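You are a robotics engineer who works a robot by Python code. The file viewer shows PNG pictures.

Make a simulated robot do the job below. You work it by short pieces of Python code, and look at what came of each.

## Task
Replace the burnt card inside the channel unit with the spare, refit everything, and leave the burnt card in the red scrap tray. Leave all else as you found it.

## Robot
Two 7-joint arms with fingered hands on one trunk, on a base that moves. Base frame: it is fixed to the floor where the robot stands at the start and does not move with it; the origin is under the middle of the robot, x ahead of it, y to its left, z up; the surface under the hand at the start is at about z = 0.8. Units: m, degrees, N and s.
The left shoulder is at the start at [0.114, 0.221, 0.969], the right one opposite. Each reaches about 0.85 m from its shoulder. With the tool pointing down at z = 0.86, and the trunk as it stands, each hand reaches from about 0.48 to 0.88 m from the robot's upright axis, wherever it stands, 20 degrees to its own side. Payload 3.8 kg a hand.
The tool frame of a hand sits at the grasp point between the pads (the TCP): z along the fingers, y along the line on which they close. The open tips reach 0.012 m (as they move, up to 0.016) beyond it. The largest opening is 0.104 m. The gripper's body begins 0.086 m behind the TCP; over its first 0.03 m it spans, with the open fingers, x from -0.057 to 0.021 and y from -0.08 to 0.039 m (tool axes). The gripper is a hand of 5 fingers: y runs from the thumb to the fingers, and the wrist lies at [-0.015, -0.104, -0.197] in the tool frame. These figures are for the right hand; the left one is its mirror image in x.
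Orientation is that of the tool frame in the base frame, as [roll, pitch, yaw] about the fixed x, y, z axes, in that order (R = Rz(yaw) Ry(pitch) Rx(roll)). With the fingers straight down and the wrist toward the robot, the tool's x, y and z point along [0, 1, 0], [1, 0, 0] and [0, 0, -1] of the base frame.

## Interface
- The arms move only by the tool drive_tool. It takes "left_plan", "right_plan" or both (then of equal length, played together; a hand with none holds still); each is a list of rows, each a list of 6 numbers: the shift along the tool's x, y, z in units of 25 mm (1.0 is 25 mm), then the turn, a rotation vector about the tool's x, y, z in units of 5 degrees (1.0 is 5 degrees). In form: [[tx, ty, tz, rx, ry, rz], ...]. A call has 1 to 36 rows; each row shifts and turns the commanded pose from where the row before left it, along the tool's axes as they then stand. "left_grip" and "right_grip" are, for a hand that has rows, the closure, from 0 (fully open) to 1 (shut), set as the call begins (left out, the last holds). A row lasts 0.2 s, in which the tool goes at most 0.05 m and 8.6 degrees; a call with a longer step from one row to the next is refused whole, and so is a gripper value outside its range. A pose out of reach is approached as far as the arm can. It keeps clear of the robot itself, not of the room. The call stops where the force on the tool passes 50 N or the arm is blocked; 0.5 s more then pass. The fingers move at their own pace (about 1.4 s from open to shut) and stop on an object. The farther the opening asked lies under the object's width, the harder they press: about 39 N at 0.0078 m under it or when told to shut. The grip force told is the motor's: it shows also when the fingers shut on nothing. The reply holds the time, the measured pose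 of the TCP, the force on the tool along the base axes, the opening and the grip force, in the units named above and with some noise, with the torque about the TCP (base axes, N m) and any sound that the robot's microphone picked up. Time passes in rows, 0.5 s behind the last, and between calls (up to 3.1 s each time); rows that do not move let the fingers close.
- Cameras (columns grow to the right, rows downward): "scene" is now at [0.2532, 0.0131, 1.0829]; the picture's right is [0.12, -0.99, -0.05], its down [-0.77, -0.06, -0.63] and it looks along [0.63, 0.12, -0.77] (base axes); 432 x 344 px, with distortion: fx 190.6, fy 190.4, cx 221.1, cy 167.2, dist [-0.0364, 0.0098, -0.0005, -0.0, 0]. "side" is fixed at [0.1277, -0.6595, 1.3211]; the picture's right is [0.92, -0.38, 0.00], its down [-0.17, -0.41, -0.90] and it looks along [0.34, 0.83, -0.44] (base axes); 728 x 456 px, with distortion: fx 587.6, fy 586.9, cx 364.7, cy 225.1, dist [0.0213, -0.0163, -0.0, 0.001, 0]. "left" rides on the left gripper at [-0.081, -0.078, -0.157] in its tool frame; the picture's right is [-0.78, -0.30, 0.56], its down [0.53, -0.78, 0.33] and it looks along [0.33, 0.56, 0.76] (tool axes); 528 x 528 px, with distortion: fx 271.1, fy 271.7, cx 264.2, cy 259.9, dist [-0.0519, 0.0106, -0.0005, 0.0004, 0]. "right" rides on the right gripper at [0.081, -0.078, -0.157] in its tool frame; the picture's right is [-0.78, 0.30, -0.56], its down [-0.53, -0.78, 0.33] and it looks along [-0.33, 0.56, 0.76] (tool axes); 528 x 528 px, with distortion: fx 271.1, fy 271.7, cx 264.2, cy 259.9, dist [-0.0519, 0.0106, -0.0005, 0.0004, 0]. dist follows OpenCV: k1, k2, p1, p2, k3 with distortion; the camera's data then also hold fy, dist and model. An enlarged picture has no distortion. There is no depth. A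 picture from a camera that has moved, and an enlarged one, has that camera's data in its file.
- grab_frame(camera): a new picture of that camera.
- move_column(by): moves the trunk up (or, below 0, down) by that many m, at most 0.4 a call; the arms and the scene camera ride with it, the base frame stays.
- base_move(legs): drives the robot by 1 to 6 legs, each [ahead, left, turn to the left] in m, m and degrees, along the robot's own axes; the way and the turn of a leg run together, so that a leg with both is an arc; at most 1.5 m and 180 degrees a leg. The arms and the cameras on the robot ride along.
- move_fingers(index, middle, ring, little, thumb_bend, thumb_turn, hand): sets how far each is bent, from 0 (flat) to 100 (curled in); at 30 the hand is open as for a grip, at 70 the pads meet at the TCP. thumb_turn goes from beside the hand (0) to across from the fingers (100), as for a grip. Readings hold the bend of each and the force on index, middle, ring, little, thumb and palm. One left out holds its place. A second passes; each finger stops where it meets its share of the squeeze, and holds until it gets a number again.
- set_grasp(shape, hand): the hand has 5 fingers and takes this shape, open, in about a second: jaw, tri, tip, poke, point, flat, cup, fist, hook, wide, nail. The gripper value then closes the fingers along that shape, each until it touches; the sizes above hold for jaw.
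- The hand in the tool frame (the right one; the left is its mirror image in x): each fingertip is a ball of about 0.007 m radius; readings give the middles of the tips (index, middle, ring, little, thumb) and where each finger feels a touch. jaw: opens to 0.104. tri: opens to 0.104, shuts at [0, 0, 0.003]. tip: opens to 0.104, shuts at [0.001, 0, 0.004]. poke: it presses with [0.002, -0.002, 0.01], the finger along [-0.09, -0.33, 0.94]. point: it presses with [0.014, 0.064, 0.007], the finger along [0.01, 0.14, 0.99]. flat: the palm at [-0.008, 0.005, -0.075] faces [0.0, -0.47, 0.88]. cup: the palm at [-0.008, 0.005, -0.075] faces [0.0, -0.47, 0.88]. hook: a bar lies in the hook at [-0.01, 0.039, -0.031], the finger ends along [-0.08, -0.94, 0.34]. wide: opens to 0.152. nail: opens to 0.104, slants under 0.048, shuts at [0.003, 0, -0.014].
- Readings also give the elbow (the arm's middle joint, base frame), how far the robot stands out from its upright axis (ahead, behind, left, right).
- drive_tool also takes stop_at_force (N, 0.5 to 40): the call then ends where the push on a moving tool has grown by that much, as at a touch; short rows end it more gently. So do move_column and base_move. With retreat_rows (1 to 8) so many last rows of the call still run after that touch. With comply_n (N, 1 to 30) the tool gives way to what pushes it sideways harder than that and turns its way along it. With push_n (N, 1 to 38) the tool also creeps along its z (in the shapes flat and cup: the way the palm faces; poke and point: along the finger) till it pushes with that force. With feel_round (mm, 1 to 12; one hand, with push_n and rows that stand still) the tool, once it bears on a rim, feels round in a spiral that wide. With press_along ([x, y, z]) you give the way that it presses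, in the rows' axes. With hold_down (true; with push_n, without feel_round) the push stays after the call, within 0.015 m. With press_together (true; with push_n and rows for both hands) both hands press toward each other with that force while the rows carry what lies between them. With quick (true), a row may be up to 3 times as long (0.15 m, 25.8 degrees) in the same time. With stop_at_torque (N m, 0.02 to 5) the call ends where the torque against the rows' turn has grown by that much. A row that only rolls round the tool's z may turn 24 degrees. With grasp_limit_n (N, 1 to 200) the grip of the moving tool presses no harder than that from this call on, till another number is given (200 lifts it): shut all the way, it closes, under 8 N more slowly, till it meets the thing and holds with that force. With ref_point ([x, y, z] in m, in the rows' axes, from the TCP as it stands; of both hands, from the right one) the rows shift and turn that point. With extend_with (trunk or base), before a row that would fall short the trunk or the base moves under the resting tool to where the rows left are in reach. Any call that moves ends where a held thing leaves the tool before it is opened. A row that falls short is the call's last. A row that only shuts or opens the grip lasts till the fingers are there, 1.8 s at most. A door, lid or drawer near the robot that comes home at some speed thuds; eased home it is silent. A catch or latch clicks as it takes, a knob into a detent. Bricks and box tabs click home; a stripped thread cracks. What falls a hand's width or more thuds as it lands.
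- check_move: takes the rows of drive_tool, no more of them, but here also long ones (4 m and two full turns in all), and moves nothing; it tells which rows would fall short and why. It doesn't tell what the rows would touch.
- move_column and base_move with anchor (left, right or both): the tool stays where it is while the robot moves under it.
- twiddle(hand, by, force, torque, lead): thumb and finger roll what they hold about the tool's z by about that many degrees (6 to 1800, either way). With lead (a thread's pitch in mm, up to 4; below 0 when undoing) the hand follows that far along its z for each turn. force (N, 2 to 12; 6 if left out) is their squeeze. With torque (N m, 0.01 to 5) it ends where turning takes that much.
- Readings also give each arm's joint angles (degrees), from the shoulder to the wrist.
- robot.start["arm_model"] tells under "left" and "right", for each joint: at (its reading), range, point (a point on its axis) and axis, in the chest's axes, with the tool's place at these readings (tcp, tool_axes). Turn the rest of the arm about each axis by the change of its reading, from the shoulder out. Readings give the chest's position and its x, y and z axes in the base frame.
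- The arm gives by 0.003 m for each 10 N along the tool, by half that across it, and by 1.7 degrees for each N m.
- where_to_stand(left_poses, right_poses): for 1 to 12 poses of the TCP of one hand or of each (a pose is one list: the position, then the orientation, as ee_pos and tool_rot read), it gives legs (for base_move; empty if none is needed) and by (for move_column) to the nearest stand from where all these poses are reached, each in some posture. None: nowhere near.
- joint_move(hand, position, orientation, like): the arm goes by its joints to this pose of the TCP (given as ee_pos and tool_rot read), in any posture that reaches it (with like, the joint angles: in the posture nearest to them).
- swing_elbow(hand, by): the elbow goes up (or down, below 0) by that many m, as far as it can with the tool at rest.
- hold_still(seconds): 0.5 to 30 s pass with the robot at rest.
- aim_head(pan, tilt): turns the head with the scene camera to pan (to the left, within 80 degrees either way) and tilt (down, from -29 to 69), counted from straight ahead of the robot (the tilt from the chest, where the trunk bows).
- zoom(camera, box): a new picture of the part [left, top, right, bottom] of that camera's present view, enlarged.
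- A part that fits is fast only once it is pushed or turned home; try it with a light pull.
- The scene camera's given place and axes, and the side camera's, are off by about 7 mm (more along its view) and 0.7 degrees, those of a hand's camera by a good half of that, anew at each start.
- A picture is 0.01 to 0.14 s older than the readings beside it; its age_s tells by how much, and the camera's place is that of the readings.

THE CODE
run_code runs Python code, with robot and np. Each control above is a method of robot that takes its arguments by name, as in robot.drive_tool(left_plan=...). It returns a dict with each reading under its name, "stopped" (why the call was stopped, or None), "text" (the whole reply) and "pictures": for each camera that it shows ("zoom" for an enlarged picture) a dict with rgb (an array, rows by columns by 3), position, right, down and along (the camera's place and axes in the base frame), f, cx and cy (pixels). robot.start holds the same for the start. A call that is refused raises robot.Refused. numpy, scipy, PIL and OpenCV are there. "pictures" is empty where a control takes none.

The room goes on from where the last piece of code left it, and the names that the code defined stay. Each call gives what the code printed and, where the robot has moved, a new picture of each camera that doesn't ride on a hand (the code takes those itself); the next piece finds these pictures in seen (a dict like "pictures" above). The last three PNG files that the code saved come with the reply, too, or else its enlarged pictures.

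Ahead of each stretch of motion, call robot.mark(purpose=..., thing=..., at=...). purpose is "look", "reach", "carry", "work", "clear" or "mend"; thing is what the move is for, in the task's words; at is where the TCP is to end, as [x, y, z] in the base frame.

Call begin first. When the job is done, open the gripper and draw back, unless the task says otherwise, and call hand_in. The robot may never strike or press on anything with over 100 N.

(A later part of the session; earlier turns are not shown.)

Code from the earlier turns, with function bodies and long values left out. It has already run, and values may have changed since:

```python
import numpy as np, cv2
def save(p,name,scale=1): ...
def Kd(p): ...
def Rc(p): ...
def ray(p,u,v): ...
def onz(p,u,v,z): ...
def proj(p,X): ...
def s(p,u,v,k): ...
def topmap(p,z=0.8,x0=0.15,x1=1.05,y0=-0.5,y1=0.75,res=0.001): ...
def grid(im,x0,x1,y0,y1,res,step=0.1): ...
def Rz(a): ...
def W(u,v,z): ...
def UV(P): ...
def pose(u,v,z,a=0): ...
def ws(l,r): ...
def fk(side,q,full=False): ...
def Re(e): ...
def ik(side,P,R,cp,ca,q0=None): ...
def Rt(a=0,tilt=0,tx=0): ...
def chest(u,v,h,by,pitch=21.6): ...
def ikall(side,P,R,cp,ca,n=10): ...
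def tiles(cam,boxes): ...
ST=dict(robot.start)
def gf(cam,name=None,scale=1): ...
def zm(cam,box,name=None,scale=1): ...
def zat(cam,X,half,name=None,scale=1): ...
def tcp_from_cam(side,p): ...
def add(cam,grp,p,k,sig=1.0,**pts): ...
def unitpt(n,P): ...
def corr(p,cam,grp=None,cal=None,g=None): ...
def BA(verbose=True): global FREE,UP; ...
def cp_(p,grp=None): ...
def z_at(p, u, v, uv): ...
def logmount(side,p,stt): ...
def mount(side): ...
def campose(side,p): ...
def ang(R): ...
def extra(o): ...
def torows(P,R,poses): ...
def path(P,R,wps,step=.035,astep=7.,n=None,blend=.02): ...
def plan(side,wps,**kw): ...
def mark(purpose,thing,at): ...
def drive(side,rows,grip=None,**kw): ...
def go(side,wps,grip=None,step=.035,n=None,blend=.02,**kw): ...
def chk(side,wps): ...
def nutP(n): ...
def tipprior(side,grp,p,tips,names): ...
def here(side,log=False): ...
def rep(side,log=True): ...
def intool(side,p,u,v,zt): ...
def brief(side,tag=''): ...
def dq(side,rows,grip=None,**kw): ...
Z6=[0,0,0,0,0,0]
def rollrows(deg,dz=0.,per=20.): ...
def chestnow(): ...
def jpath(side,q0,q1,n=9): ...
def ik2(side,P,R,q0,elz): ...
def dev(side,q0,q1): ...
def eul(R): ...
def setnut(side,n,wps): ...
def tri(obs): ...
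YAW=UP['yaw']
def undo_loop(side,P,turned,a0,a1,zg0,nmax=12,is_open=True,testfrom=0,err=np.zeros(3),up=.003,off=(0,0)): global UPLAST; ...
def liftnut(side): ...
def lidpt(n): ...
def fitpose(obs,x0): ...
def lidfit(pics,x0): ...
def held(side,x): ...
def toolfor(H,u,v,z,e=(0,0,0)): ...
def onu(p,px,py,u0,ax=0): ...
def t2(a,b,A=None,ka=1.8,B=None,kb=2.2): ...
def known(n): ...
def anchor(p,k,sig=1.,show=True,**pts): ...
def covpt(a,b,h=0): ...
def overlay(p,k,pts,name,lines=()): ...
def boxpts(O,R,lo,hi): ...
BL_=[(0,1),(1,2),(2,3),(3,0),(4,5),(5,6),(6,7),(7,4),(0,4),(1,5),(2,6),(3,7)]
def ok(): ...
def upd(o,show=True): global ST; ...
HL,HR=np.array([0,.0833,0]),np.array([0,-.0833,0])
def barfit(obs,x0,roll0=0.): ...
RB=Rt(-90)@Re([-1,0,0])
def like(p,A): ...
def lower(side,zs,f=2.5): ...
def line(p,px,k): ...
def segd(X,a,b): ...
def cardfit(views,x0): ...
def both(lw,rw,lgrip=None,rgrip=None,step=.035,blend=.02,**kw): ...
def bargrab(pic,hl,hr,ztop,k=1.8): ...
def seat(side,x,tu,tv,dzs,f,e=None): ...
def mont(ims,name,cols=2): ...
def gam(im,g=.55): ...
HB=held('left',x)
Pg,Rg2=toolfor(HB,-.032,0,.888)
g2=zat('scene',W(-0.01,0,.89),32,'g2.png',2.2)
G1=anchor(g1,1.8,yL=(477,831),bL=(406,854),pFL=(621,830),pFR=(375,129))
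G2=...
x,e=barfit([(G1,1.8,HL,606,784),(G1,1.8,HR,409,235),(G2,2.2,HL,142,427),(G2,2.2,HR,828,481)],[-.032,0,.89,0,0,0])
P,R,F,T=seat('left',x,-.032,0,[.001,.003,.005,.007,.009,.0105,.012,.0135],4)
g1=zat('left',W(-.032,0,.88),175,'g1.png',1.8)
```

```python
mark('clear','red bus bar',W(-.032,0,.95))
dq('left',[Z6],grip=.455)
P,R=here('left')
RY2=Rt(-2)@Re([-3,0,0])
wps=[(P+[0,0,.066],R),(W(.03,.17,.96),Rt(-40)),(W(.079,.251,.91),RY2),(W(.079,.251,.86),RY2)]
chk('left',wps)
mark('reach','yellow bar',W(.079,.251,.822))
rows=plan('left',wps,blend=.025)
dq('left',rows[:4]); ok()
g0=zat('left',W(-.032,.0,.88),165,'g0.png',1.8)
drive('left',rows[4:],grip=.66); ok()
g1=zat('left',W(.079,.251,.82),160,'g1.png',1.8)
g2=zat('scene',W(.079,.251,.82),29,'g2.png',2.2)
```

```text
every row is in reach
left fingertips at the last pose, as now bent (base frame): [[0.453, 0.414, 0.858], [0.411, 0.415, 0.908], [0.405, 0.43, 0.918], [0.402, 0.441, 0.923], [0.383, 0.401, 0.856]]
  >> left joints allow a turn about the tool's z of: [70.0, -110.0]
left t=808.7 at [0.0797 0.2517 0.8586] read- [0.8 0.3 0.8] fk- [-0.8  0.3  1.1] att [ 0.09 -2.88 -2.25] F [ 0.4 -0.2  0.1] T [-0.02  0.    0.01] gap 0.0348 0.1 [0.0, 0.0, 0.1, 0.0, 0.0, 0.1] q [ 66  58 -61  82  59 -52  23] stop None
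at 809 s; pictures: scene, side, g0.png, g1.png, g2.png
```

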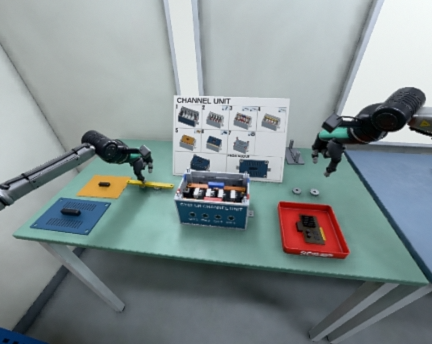

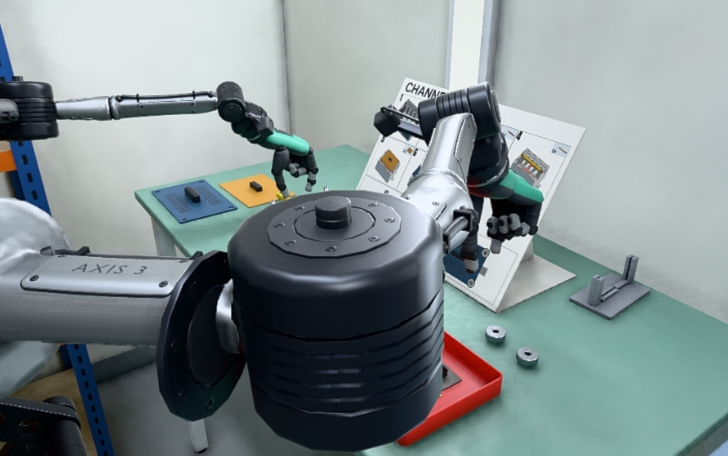

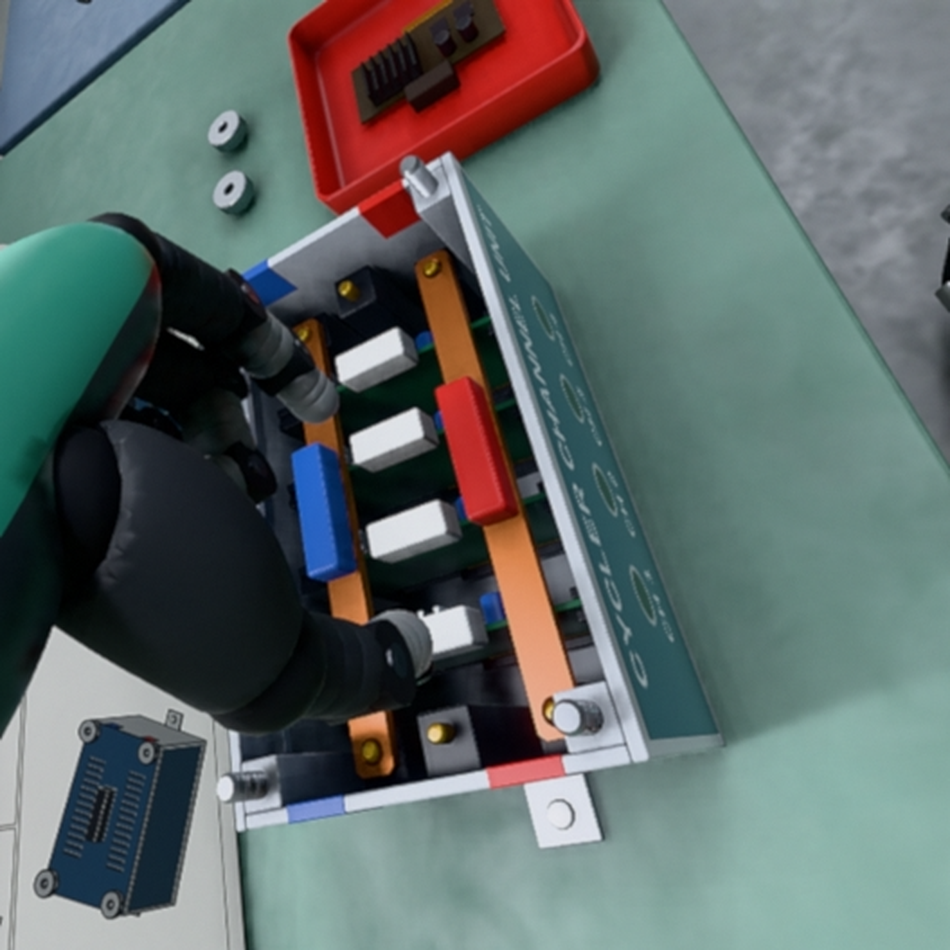

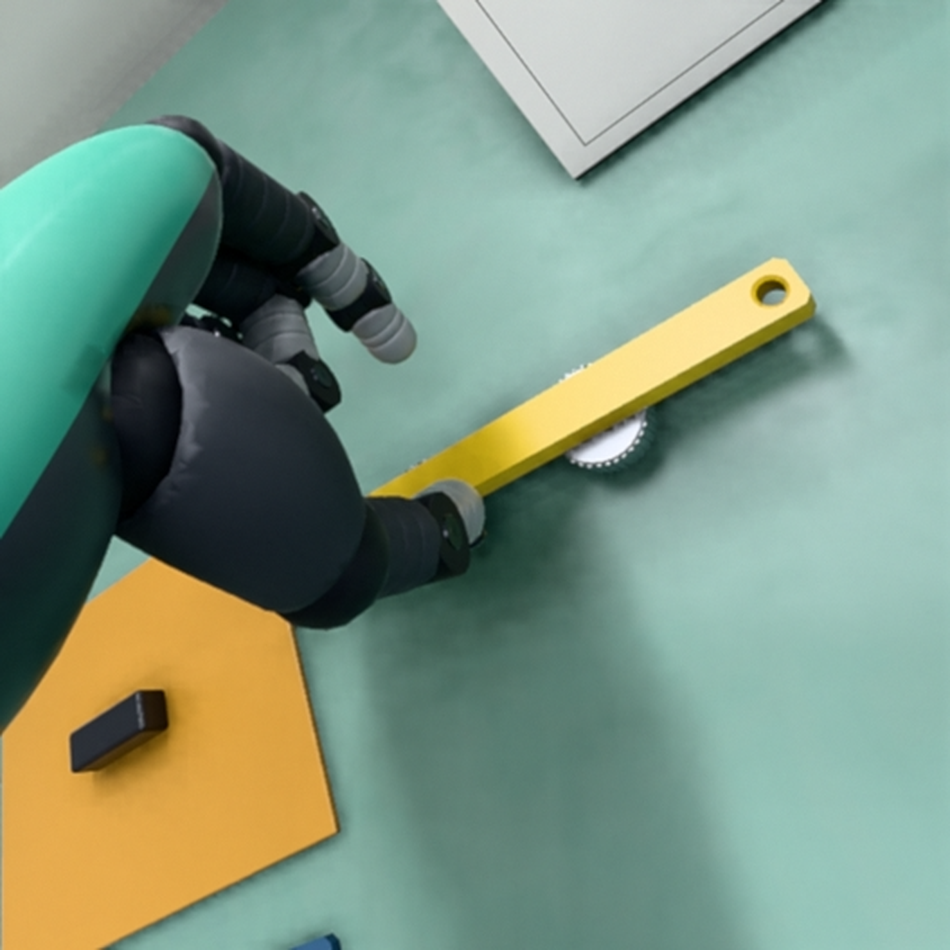

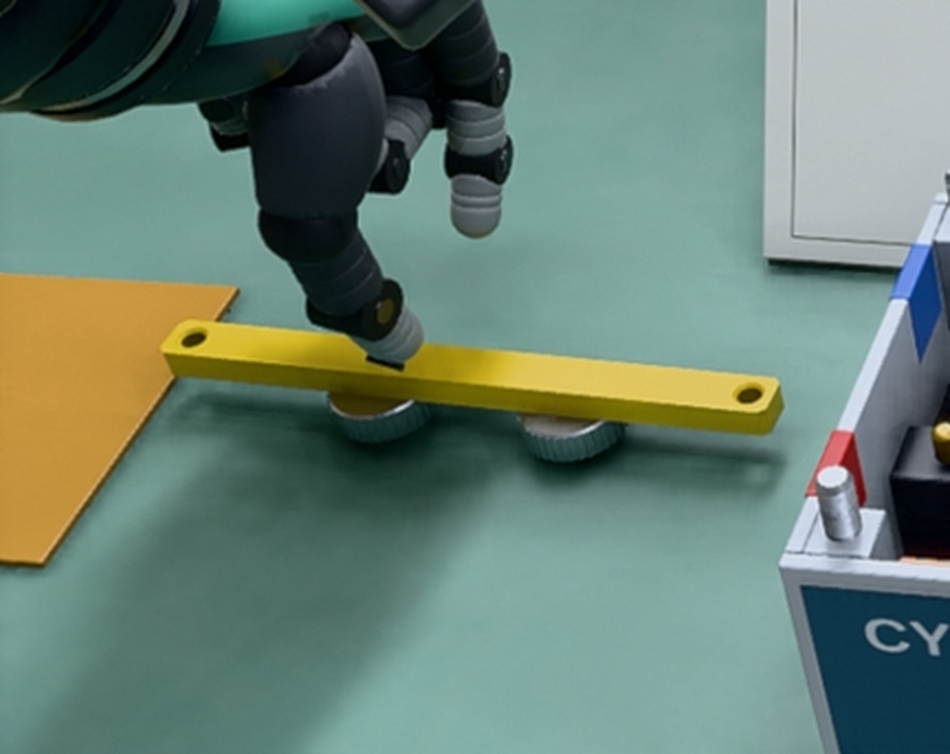

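```python
G1=cp_(g1);G2=cp_(g2)
print(t2((771,291),(750,393),G1,1.8,G2,2.2))
x,e=barfit([(G1,1.8,HR,771,291),(G2,2.2,HL,194,339),(G2,2.2,HR,750,393)],[.079,.251,.8235,0,0,-2]); print(x,e)
zt=x[2]
a,b=[UV(onz(*s(G1,*px,1.8),zt)) for px in [(405,473),(770,260)]]; c,d=[UV(onz(*s(G1,*px,1.8),zt)) for px in [(482,482),(808,304)]]; h=UV(onz(*s(G1,771,291,1.8),zt))
print(a,b,c,d,h,np.degrees(np.arctan2(-(a-b)[0],(a-b)[1])),np.degrees(np.arctan2(-(c-d)[0],(c-d)[1])))
Pc,_=campose('left',g1); print(UV(Pc))
```

```text
(array([0.0725, 0.1666, 0.8281]), [0.8, 0.8])
[ 0.0764  0.2499  0.8269 -0.6861 -0.0001 -2.7839] 0.84
[0.0831 0.2761 0.8269] [0.0792 0.1629 0.8269] [0.0686 0.2545 0.8269] [0.0649 0.1626 0.8269] [0.0723 0.1671 0.8269] -1.9507479975347526 -2.2825268540051358
[0.0789 0.2513 0.8578]
at 809 s; pictures: none, as the robot has not moved
```

```python
P,R=here('left')
d=W(.0757,.2503,.8242)-Pc
dq('left',torows(P,R,path(P,R,[(P+d,RY2)],n=5,step=.02))); P,R,F,T=brief('left')
g1=zat('left',W(.076,.24,.82),90,'g1.png',1.8)
g2=zat('scene',W(.076,.25,.825),22,'g2.png',2.2)
```

```text
t=810.0 [0.0767 0.2503 0.826 ] [-0.02 -2.9  -1.67] F [ 0.2 -0.6  0. ] Tz -0.02 gap 0.0348 0.0 0.0 [ 65  57 -64  81  58 -47  25]
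at 810 s; pictures: scene, side, g1.png, g2.png
```

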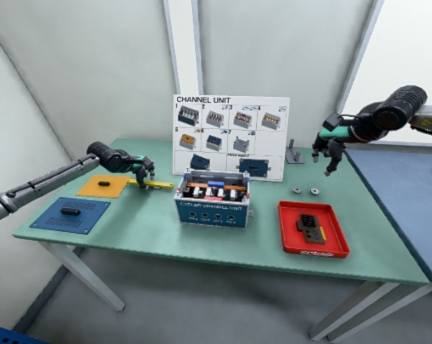

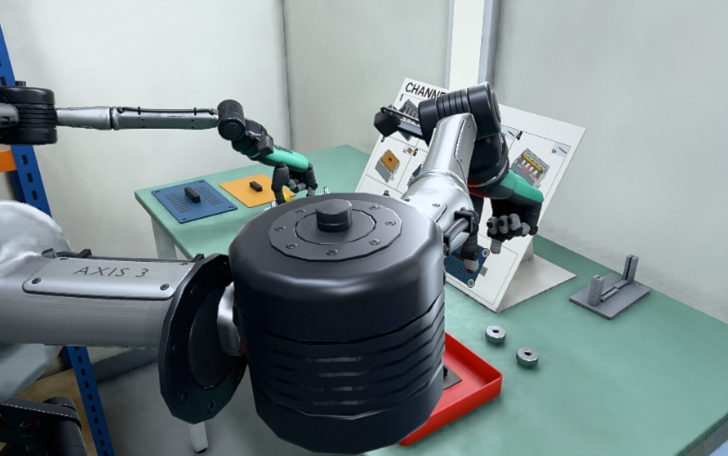

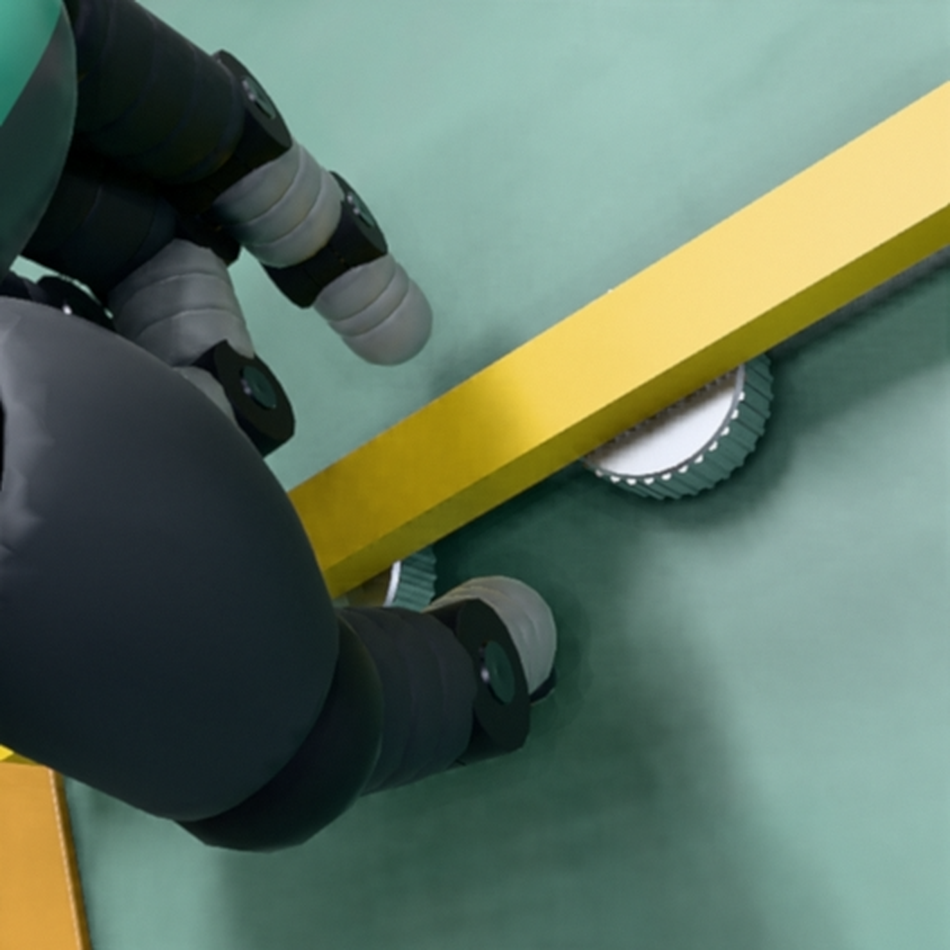

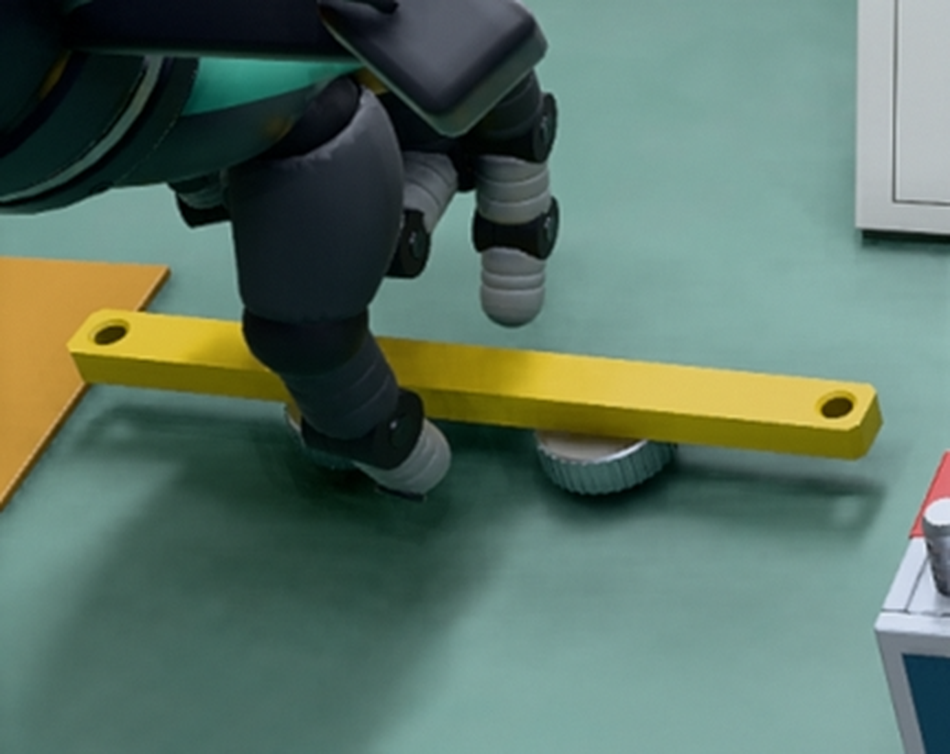

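```python
G1=cp_(g1)
print(onu(*s(G1,560,436,1.8),.0675),onu(*s(G1,560,468,1.8),.0675),UV(onz(*s(G1,500,360,1.8),.8255)),UV(onz(*s(G1,560,436,1.8),.8255)))
P,R=here('left')
dq('left',torows(P,R,[(P+W(-.0006,0,-.0022)-W(0,0,0),R)]))
drive('left',[Z6],grip=1,grasp_limit_n=13)
assert .008<ST['left_finger_gap']<.02
mark('carry','yellow bar',W(0,0,.896))
P,R=here('left')
RY0=Rz(2.1)@R
go('left',[(P+[0,0,.085],R),(W(.05,.2,.955),RY0),(W(0,0,.955),RY0),(W(0,0,.93),RY0)],step=.026,blend=.025); ok()
g1=zat('left',W(0,0,.91),175,'g1.png',1.8)
g2=zat('scene',W(0,0,.905),34,'g2.png',2.2)
```

```text
[0.0675 0.23   0.8284] [0.0675 0.2345 0.821 ] [0.0836 0.2348 0.8255] [0.069  0.2311 0.8255]
  >> left_touch: [[-0.0014, 0.0058, 0.0039], -, -, -, [0.0004, -0.0084, 0.003]] | left joints allow a turn about the tool's z of: [70.0, -110.0]
left t=812.7 at [0.0756 0.2501 0.8243] read- [-0.1  0.   0.6] fk- [ 1.4 -1.2  1.4] att [-0.   -2.88 -1.71] F [-0.7 -0.1  0.3] T [-0.02  0.05  0.02] gap 0.0103 12.9 [12.1, 0.1, 0.0, 0.0, 12.3, 0.1] q [ 65  57 -64  81  57 -47  25] stop None
  >> left_touch: [[-0.0012, 0.0068, 0.0036], -, -, -, [0.0004, -0.0074, 0.0031]] | left joints allow a turn about the tool's z of: [200.0, -130.0]
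left t=816.6 at [-0.0003 -0.0002  0.9282] read- [-0.2  0.4  0.1] fk- [ 0.7 -0.5  1.7] att [ 0.1  -2.83  0.24] F [ 0.1 -0.3 -0.1] T [-0.   -0.01  0.01] gap 0.0102 12.8 [12.2, 0.0, 0.0, 0.0, 12.1, 0.1] q [ 75  40 -68 108  40 -83  62] stop None
at 817 s; pictures: scene, side, g1.png, g2.png
```

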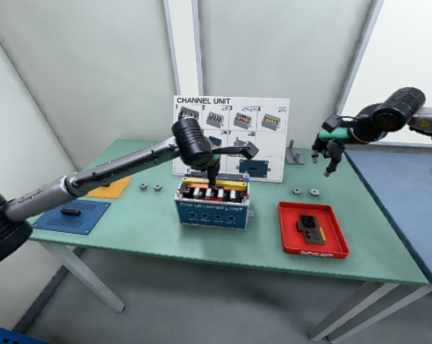

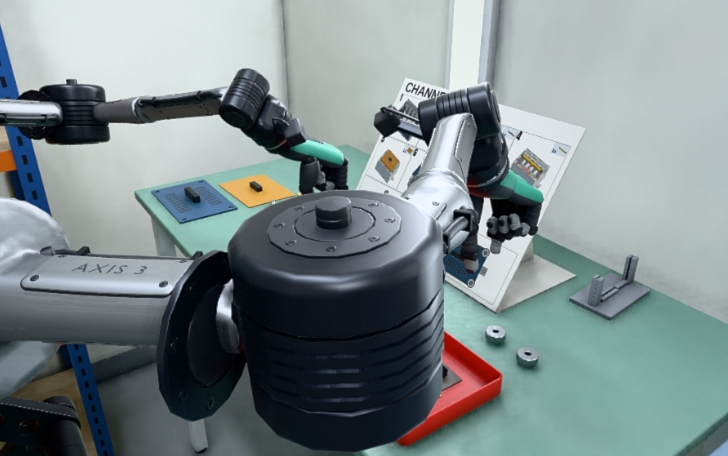

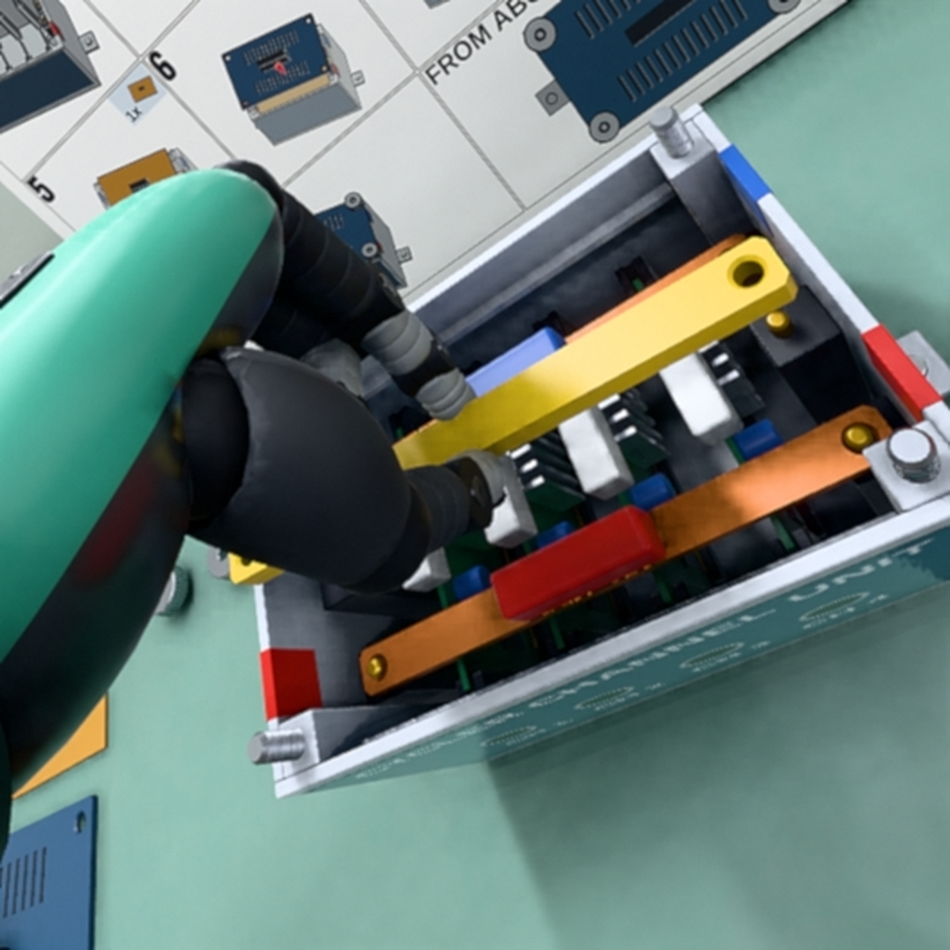

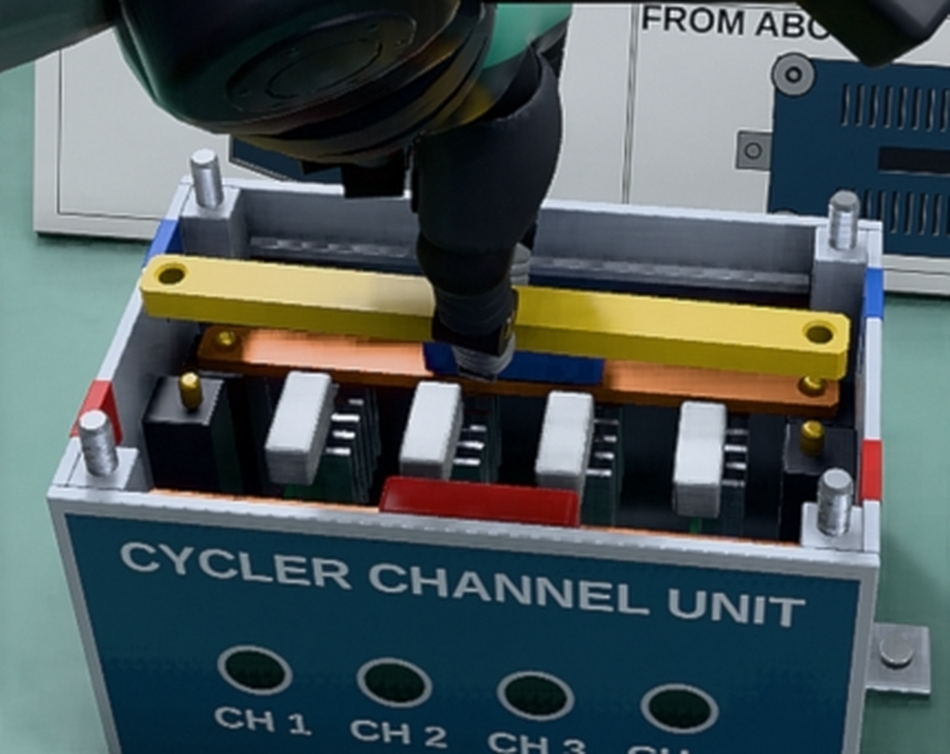

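```python
G1=anchor(g1,1.8,yR=(776,319),rR=(857,435),rL=(375,665),pFL=(260,748),pFR=(910,448),pBR=(664,117))
G2=anchor(g2,2.2,pBL=(203,157),pBR=(845,198),pFL=(93,420),pFR=(837,478),bL=(226,338),yL=(188,379),yR=(813,428))
print(t2((747,272),(819,333),G1,1.8,G2,2.2))
x,e=barfit([(G1,1.8,HR,747,272),(G2,2.2,HL,171,274),(G2,2.2,HR,819,333)],[0,0,.93,0,0,0]); print(x,e)
g3=zat('left',W(0,.085,.925),26,'g3.png',1.5); G3=like(g3,G1)
g4=zat('scene',W(0,.07,.92),15,'g4.png',2.2); G4=like(g4,G2)
O=W(*x[:3]);Ro=Rz(YAW)@Re(x[3:])
overlay(G1,1.8,boxpts(O,Ro,(-.0075,-.0905,-.01),(.0075,.0905,0)),'g1.png',BL_)
```

```text
anchor before [-1.5  0.3 -1.8  0.6 -1.9  1.2 -2.9 -0.9 -3.4 -0.6 -2.3  0.9] after [ 0.6  0.   0.5  0.4 -0.1  1.  -0.7 -0.9 -0.3 -0.7 -0.4  0.6] [0.3 0.6 0.5] [0.07 0.08 0.01]
anchor before [ 0.2  0.7  0.   0.9 -0.1  0.6 -0.2  0.8 -0.6 -0.   0.2  0.2 -0.  -0.5] after [ 0.2  0.4  0.1  0.5 -0.   0.2 -0.1  0.4 -0.6 -0.4  0.3 -0.2  0.1 -0.9] [-0.  -0.  -0.2] [ 0.    0.01 -0.  ]
(array([-0.0026, -0.083 ,  0.9286]), [0.1, 0.1])
[-0.0007  0.0003  0.9291  0.3493 -0.     -1.2947] 0.07
at 817 s; pictures: g3.png, g4.png, g1.png
```

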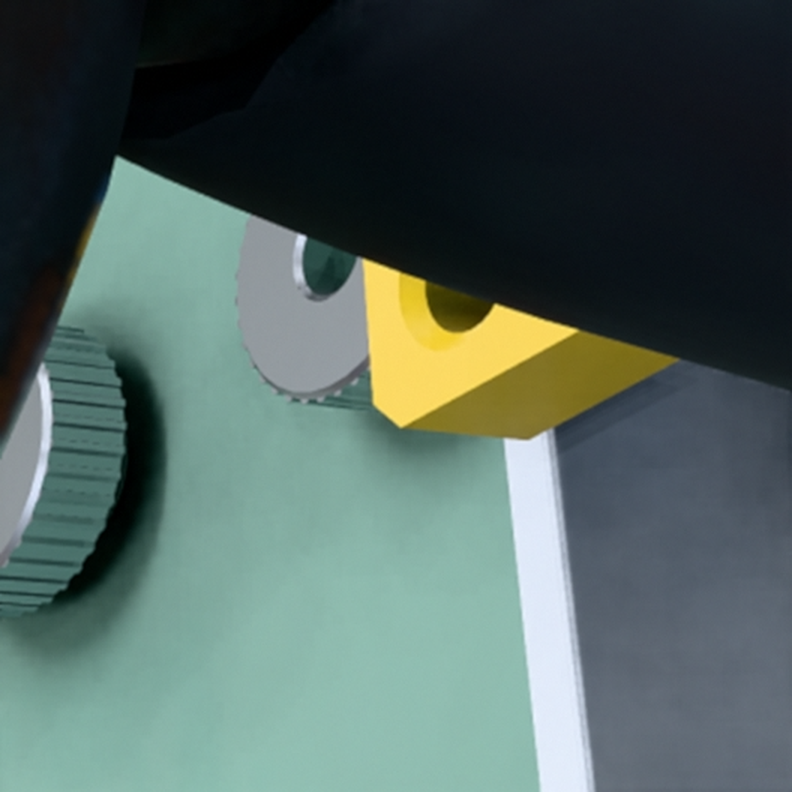

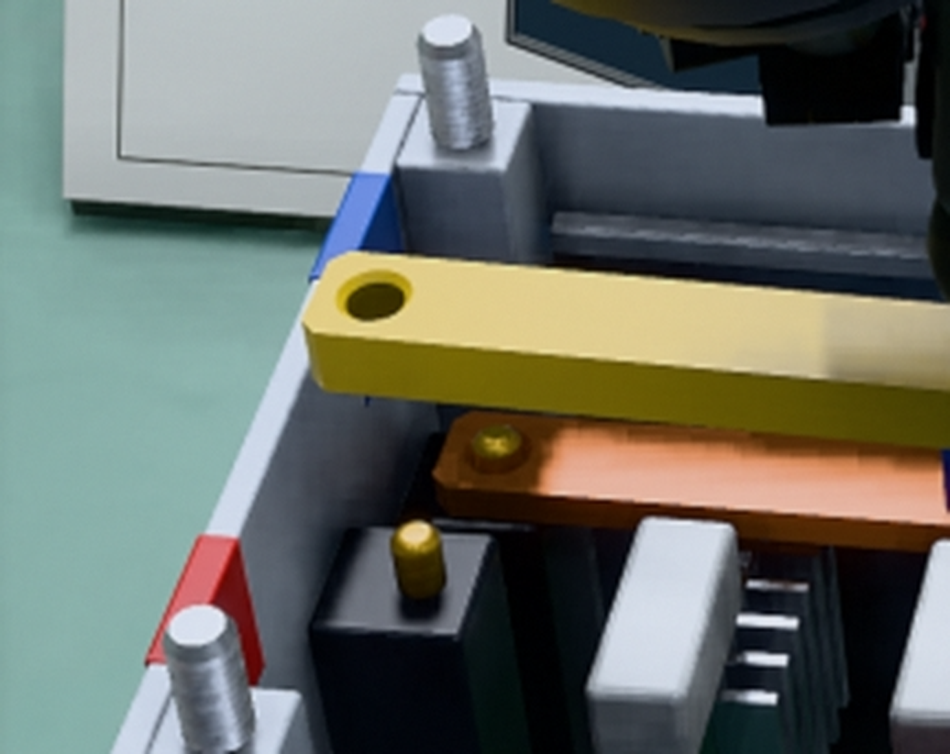

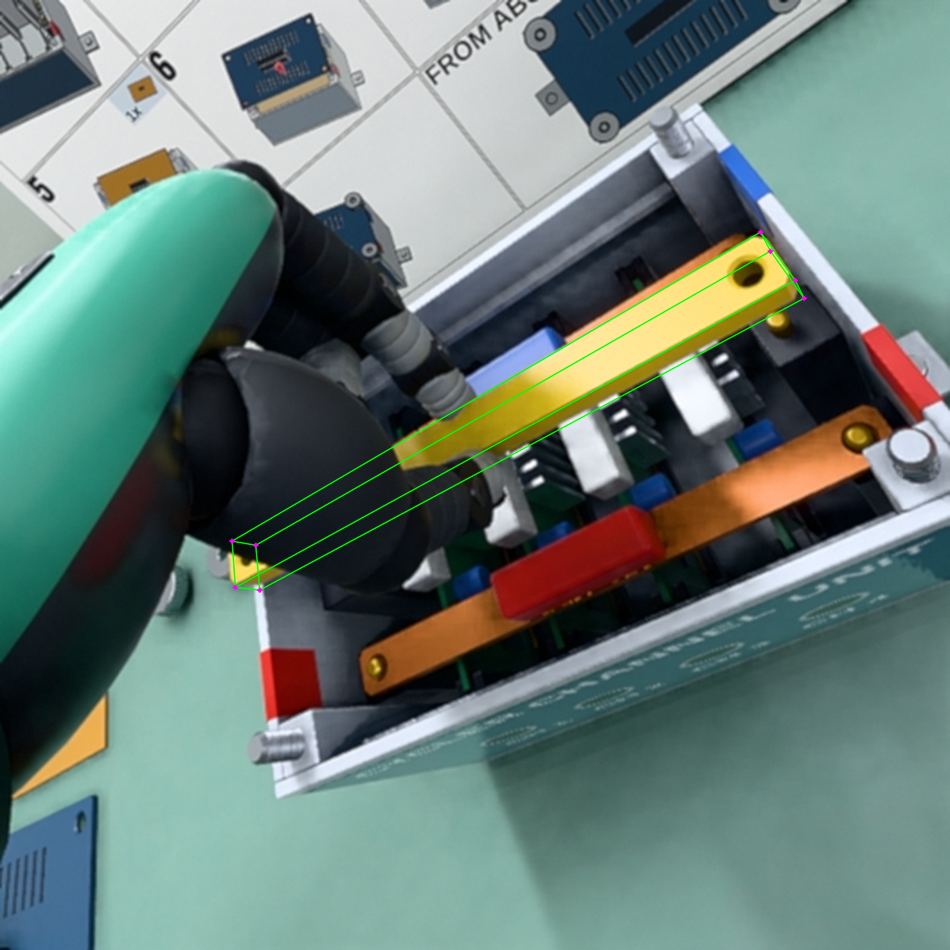

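```python
x,e=barfit([(G1,1.8,HR,747,272),(G3,1.5,HL,449,291),(G4,2.2,HL,374,296),(G2,2.2,HR,819,333)],[0,0,.93,0,0,0]); print(x,e)
HB=held('left',x); Pg,Rg2=toolfor(HB,0,0,.9068); print(HB[0],UV(Pg),ang(Rg2))
go('left',[(Pg,Rg2)],step=.012,stop_at_force=4); ok()
g1=zat('left',W(0,0,.895),175,'g1.png',1.8)
g3=zat('left',W(0,.083,.90),26,'g3.png',1.5)
g2=zat('scene',W(0,0,.90),30,'g2.png',2.2)
```

```text
[-0.0015 -0.0002  0.9299  1.3622 -0.0001 -0.3666] 0.93
[ 0.0001 -0.0011 -0.0018] [ 0.0012 -0.0001  0.9051] [-1.27 -2.81  0.68]
  >> left_touch: [[-0.0013, 0.006, 0.0035], -, -, -, [-0.0016, -0.0086, 0.0032]] | left joints allow a turn about the tool's z of: [200.0, -130.0]
left t=818.1 at [0.0006 0.0013 0.9055] read- [-0.   0.6 -0.4] fk- [ 0.7 -0.5  0.9] att [-0.93 -2.95  0.65] F [0.2 0.4 0.1] T [-0.02 -0.01  0.01] gap 0.0095 13.6 [11.5, 0.0, 0.1, 0.1, 11.4, 0.0] q [ 72  41 -69 108  38 -80  63] stop None
at 818 s; pictures: scene, side, g1.png, g3.png, g2.png
```

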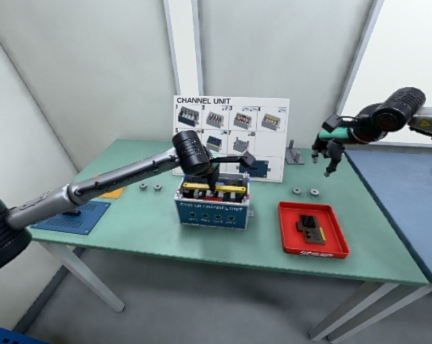

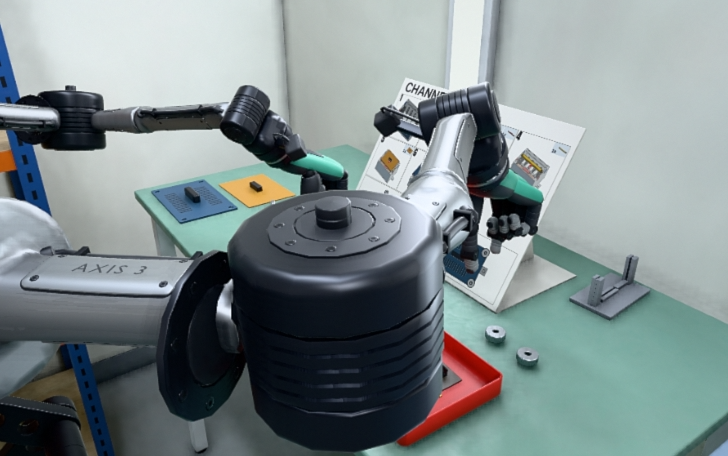

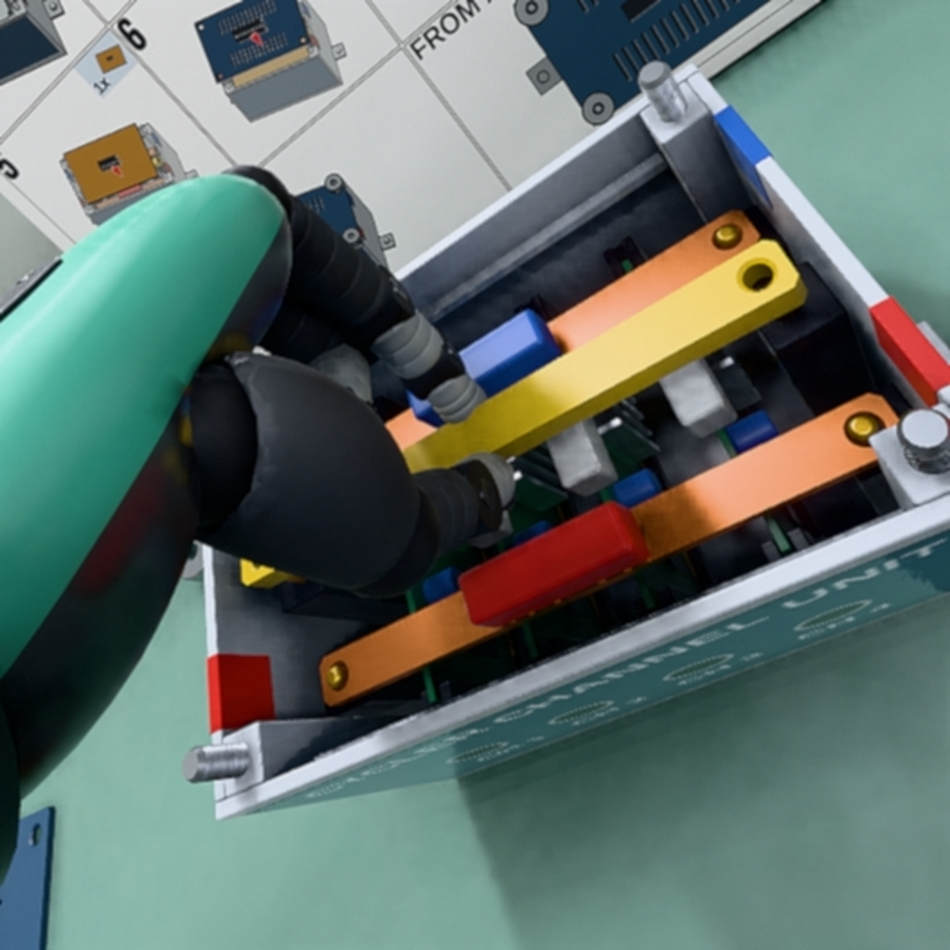

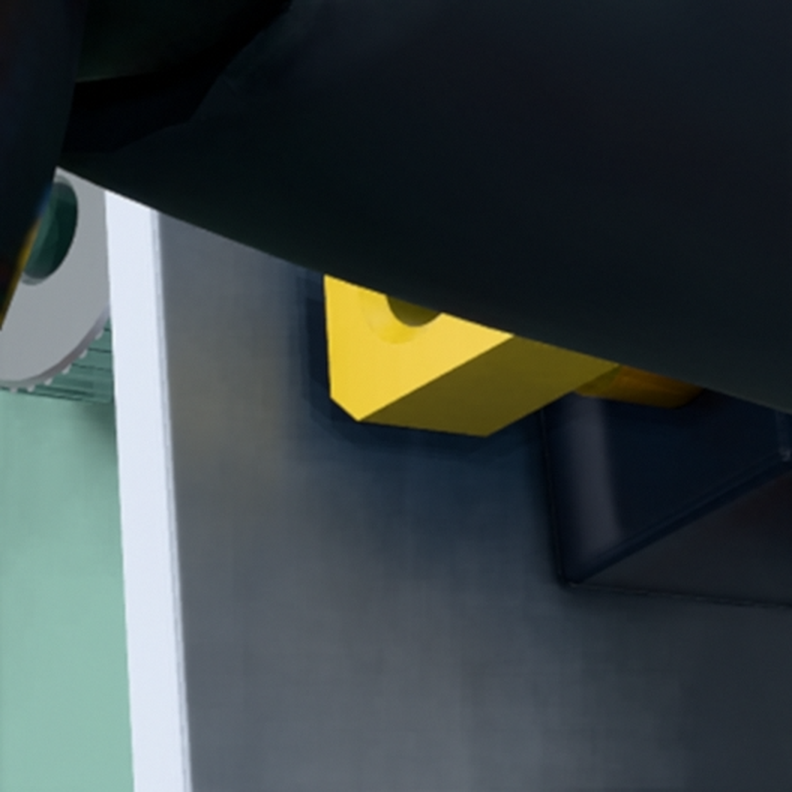

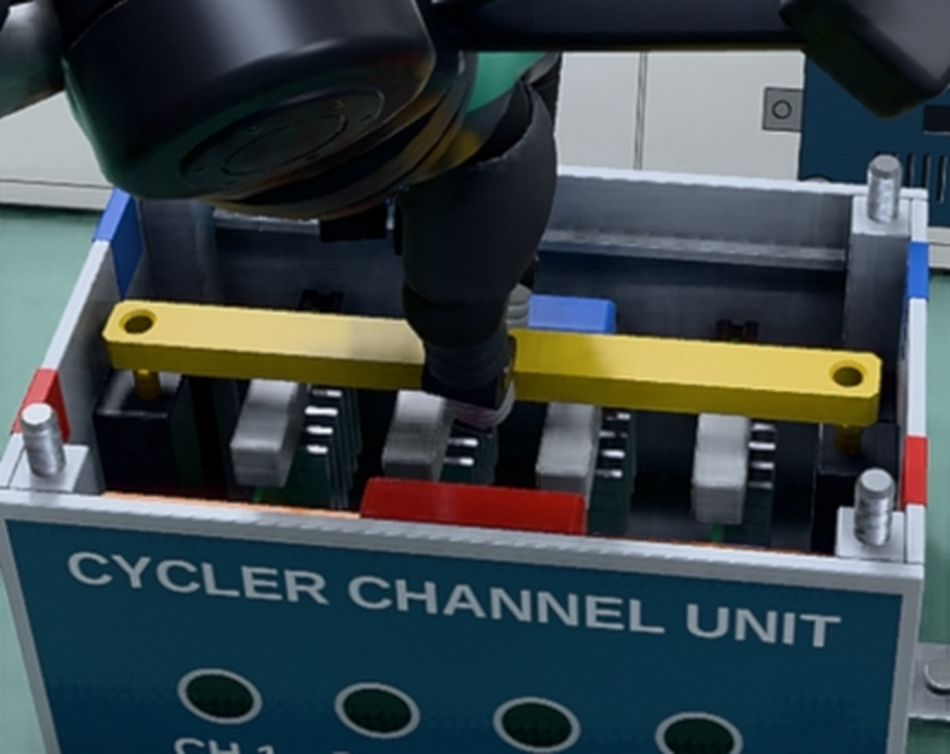

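```python
G1=anchor(g1,1.8,bR=(726,234),rR=(864,426),rL=(336,674),pFL=(195,765),pFR=(924,433),pBR=(654,76)); G3=like(g3,G1)
G2=anchor(g2,2.2,pBR=(884,164),pFL=(37,414),pFR=(877,481))
x,e=barfit([(G1,1.8,HR,757,276),(G3,1.5,HL,407,285),(G2,2.2,HL,138,321),(G2,2.2,HR,847,376)],[0,0,.905,0,0,0]); print(x,e)
print(t2((757,276),(847,376),G1,1.8,G2,2.2),t2((407,285),(138,321),G3,1.5,G2,2.2))
mark('work','yellow bar',W(0,0,.8945))
P,R,F,T=seat('left',x,0,0,[.0008,.002,.004,.006,.008,.0095,.011,.0125],3.5)
g1=zat('left',W(0,0,.89),175,'g1.png',1.8)
g2=zat('scene',W(0,0,.895),30,'g2.png',2.2)
```

```text
anchor before [-1.9 -0.4 -4.8 -1.7 -1.7 -0.9 -0.6 -3.7 -5.3 -4.6 -2.7 -0.8] after [ 0.7  0.7 -1.1  0.6 -0.4  1.2  0.4 -0.6  0.1 -1.2 -0.  -0.2] [ 1.4  0.7 -0.1] [0.06 0.02 0.06]
anchor before [ 0.9  0.4 -0.   0.3 -0.3 -0.2] after [ 0.7  0.2 -0.1  0.2 -0.5 -0.4] [-0.   0.1  0. ] [-0.01  0.01 -0.02]
[ 0.0008  0.001   0.907  -0.4129 -0.     -0.5834] 0.48
(array([-0.0001, -0.0821,  0.9077]), [0.1, 0.1]) (array([0.0012, 0.0834, 0.9073]), [0.0, 0.0])
 t=820.1 [ 0.0008 -0.0009  0.8932] [-1.42 -3.05  1.17] F [-0.5  0.6 -0.3] Tz 0.02 gap 0.0095 11.1 11.9 [ 71  41 -69 108  36 -79  64] 
{'left_touch': [[-0.0007, 0.006, 0.0044], None, None, None, [-0.0002, -0.0079, 0.0031]]}
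at 820 s; pictures: scene, side, g1.png, g2.png
```

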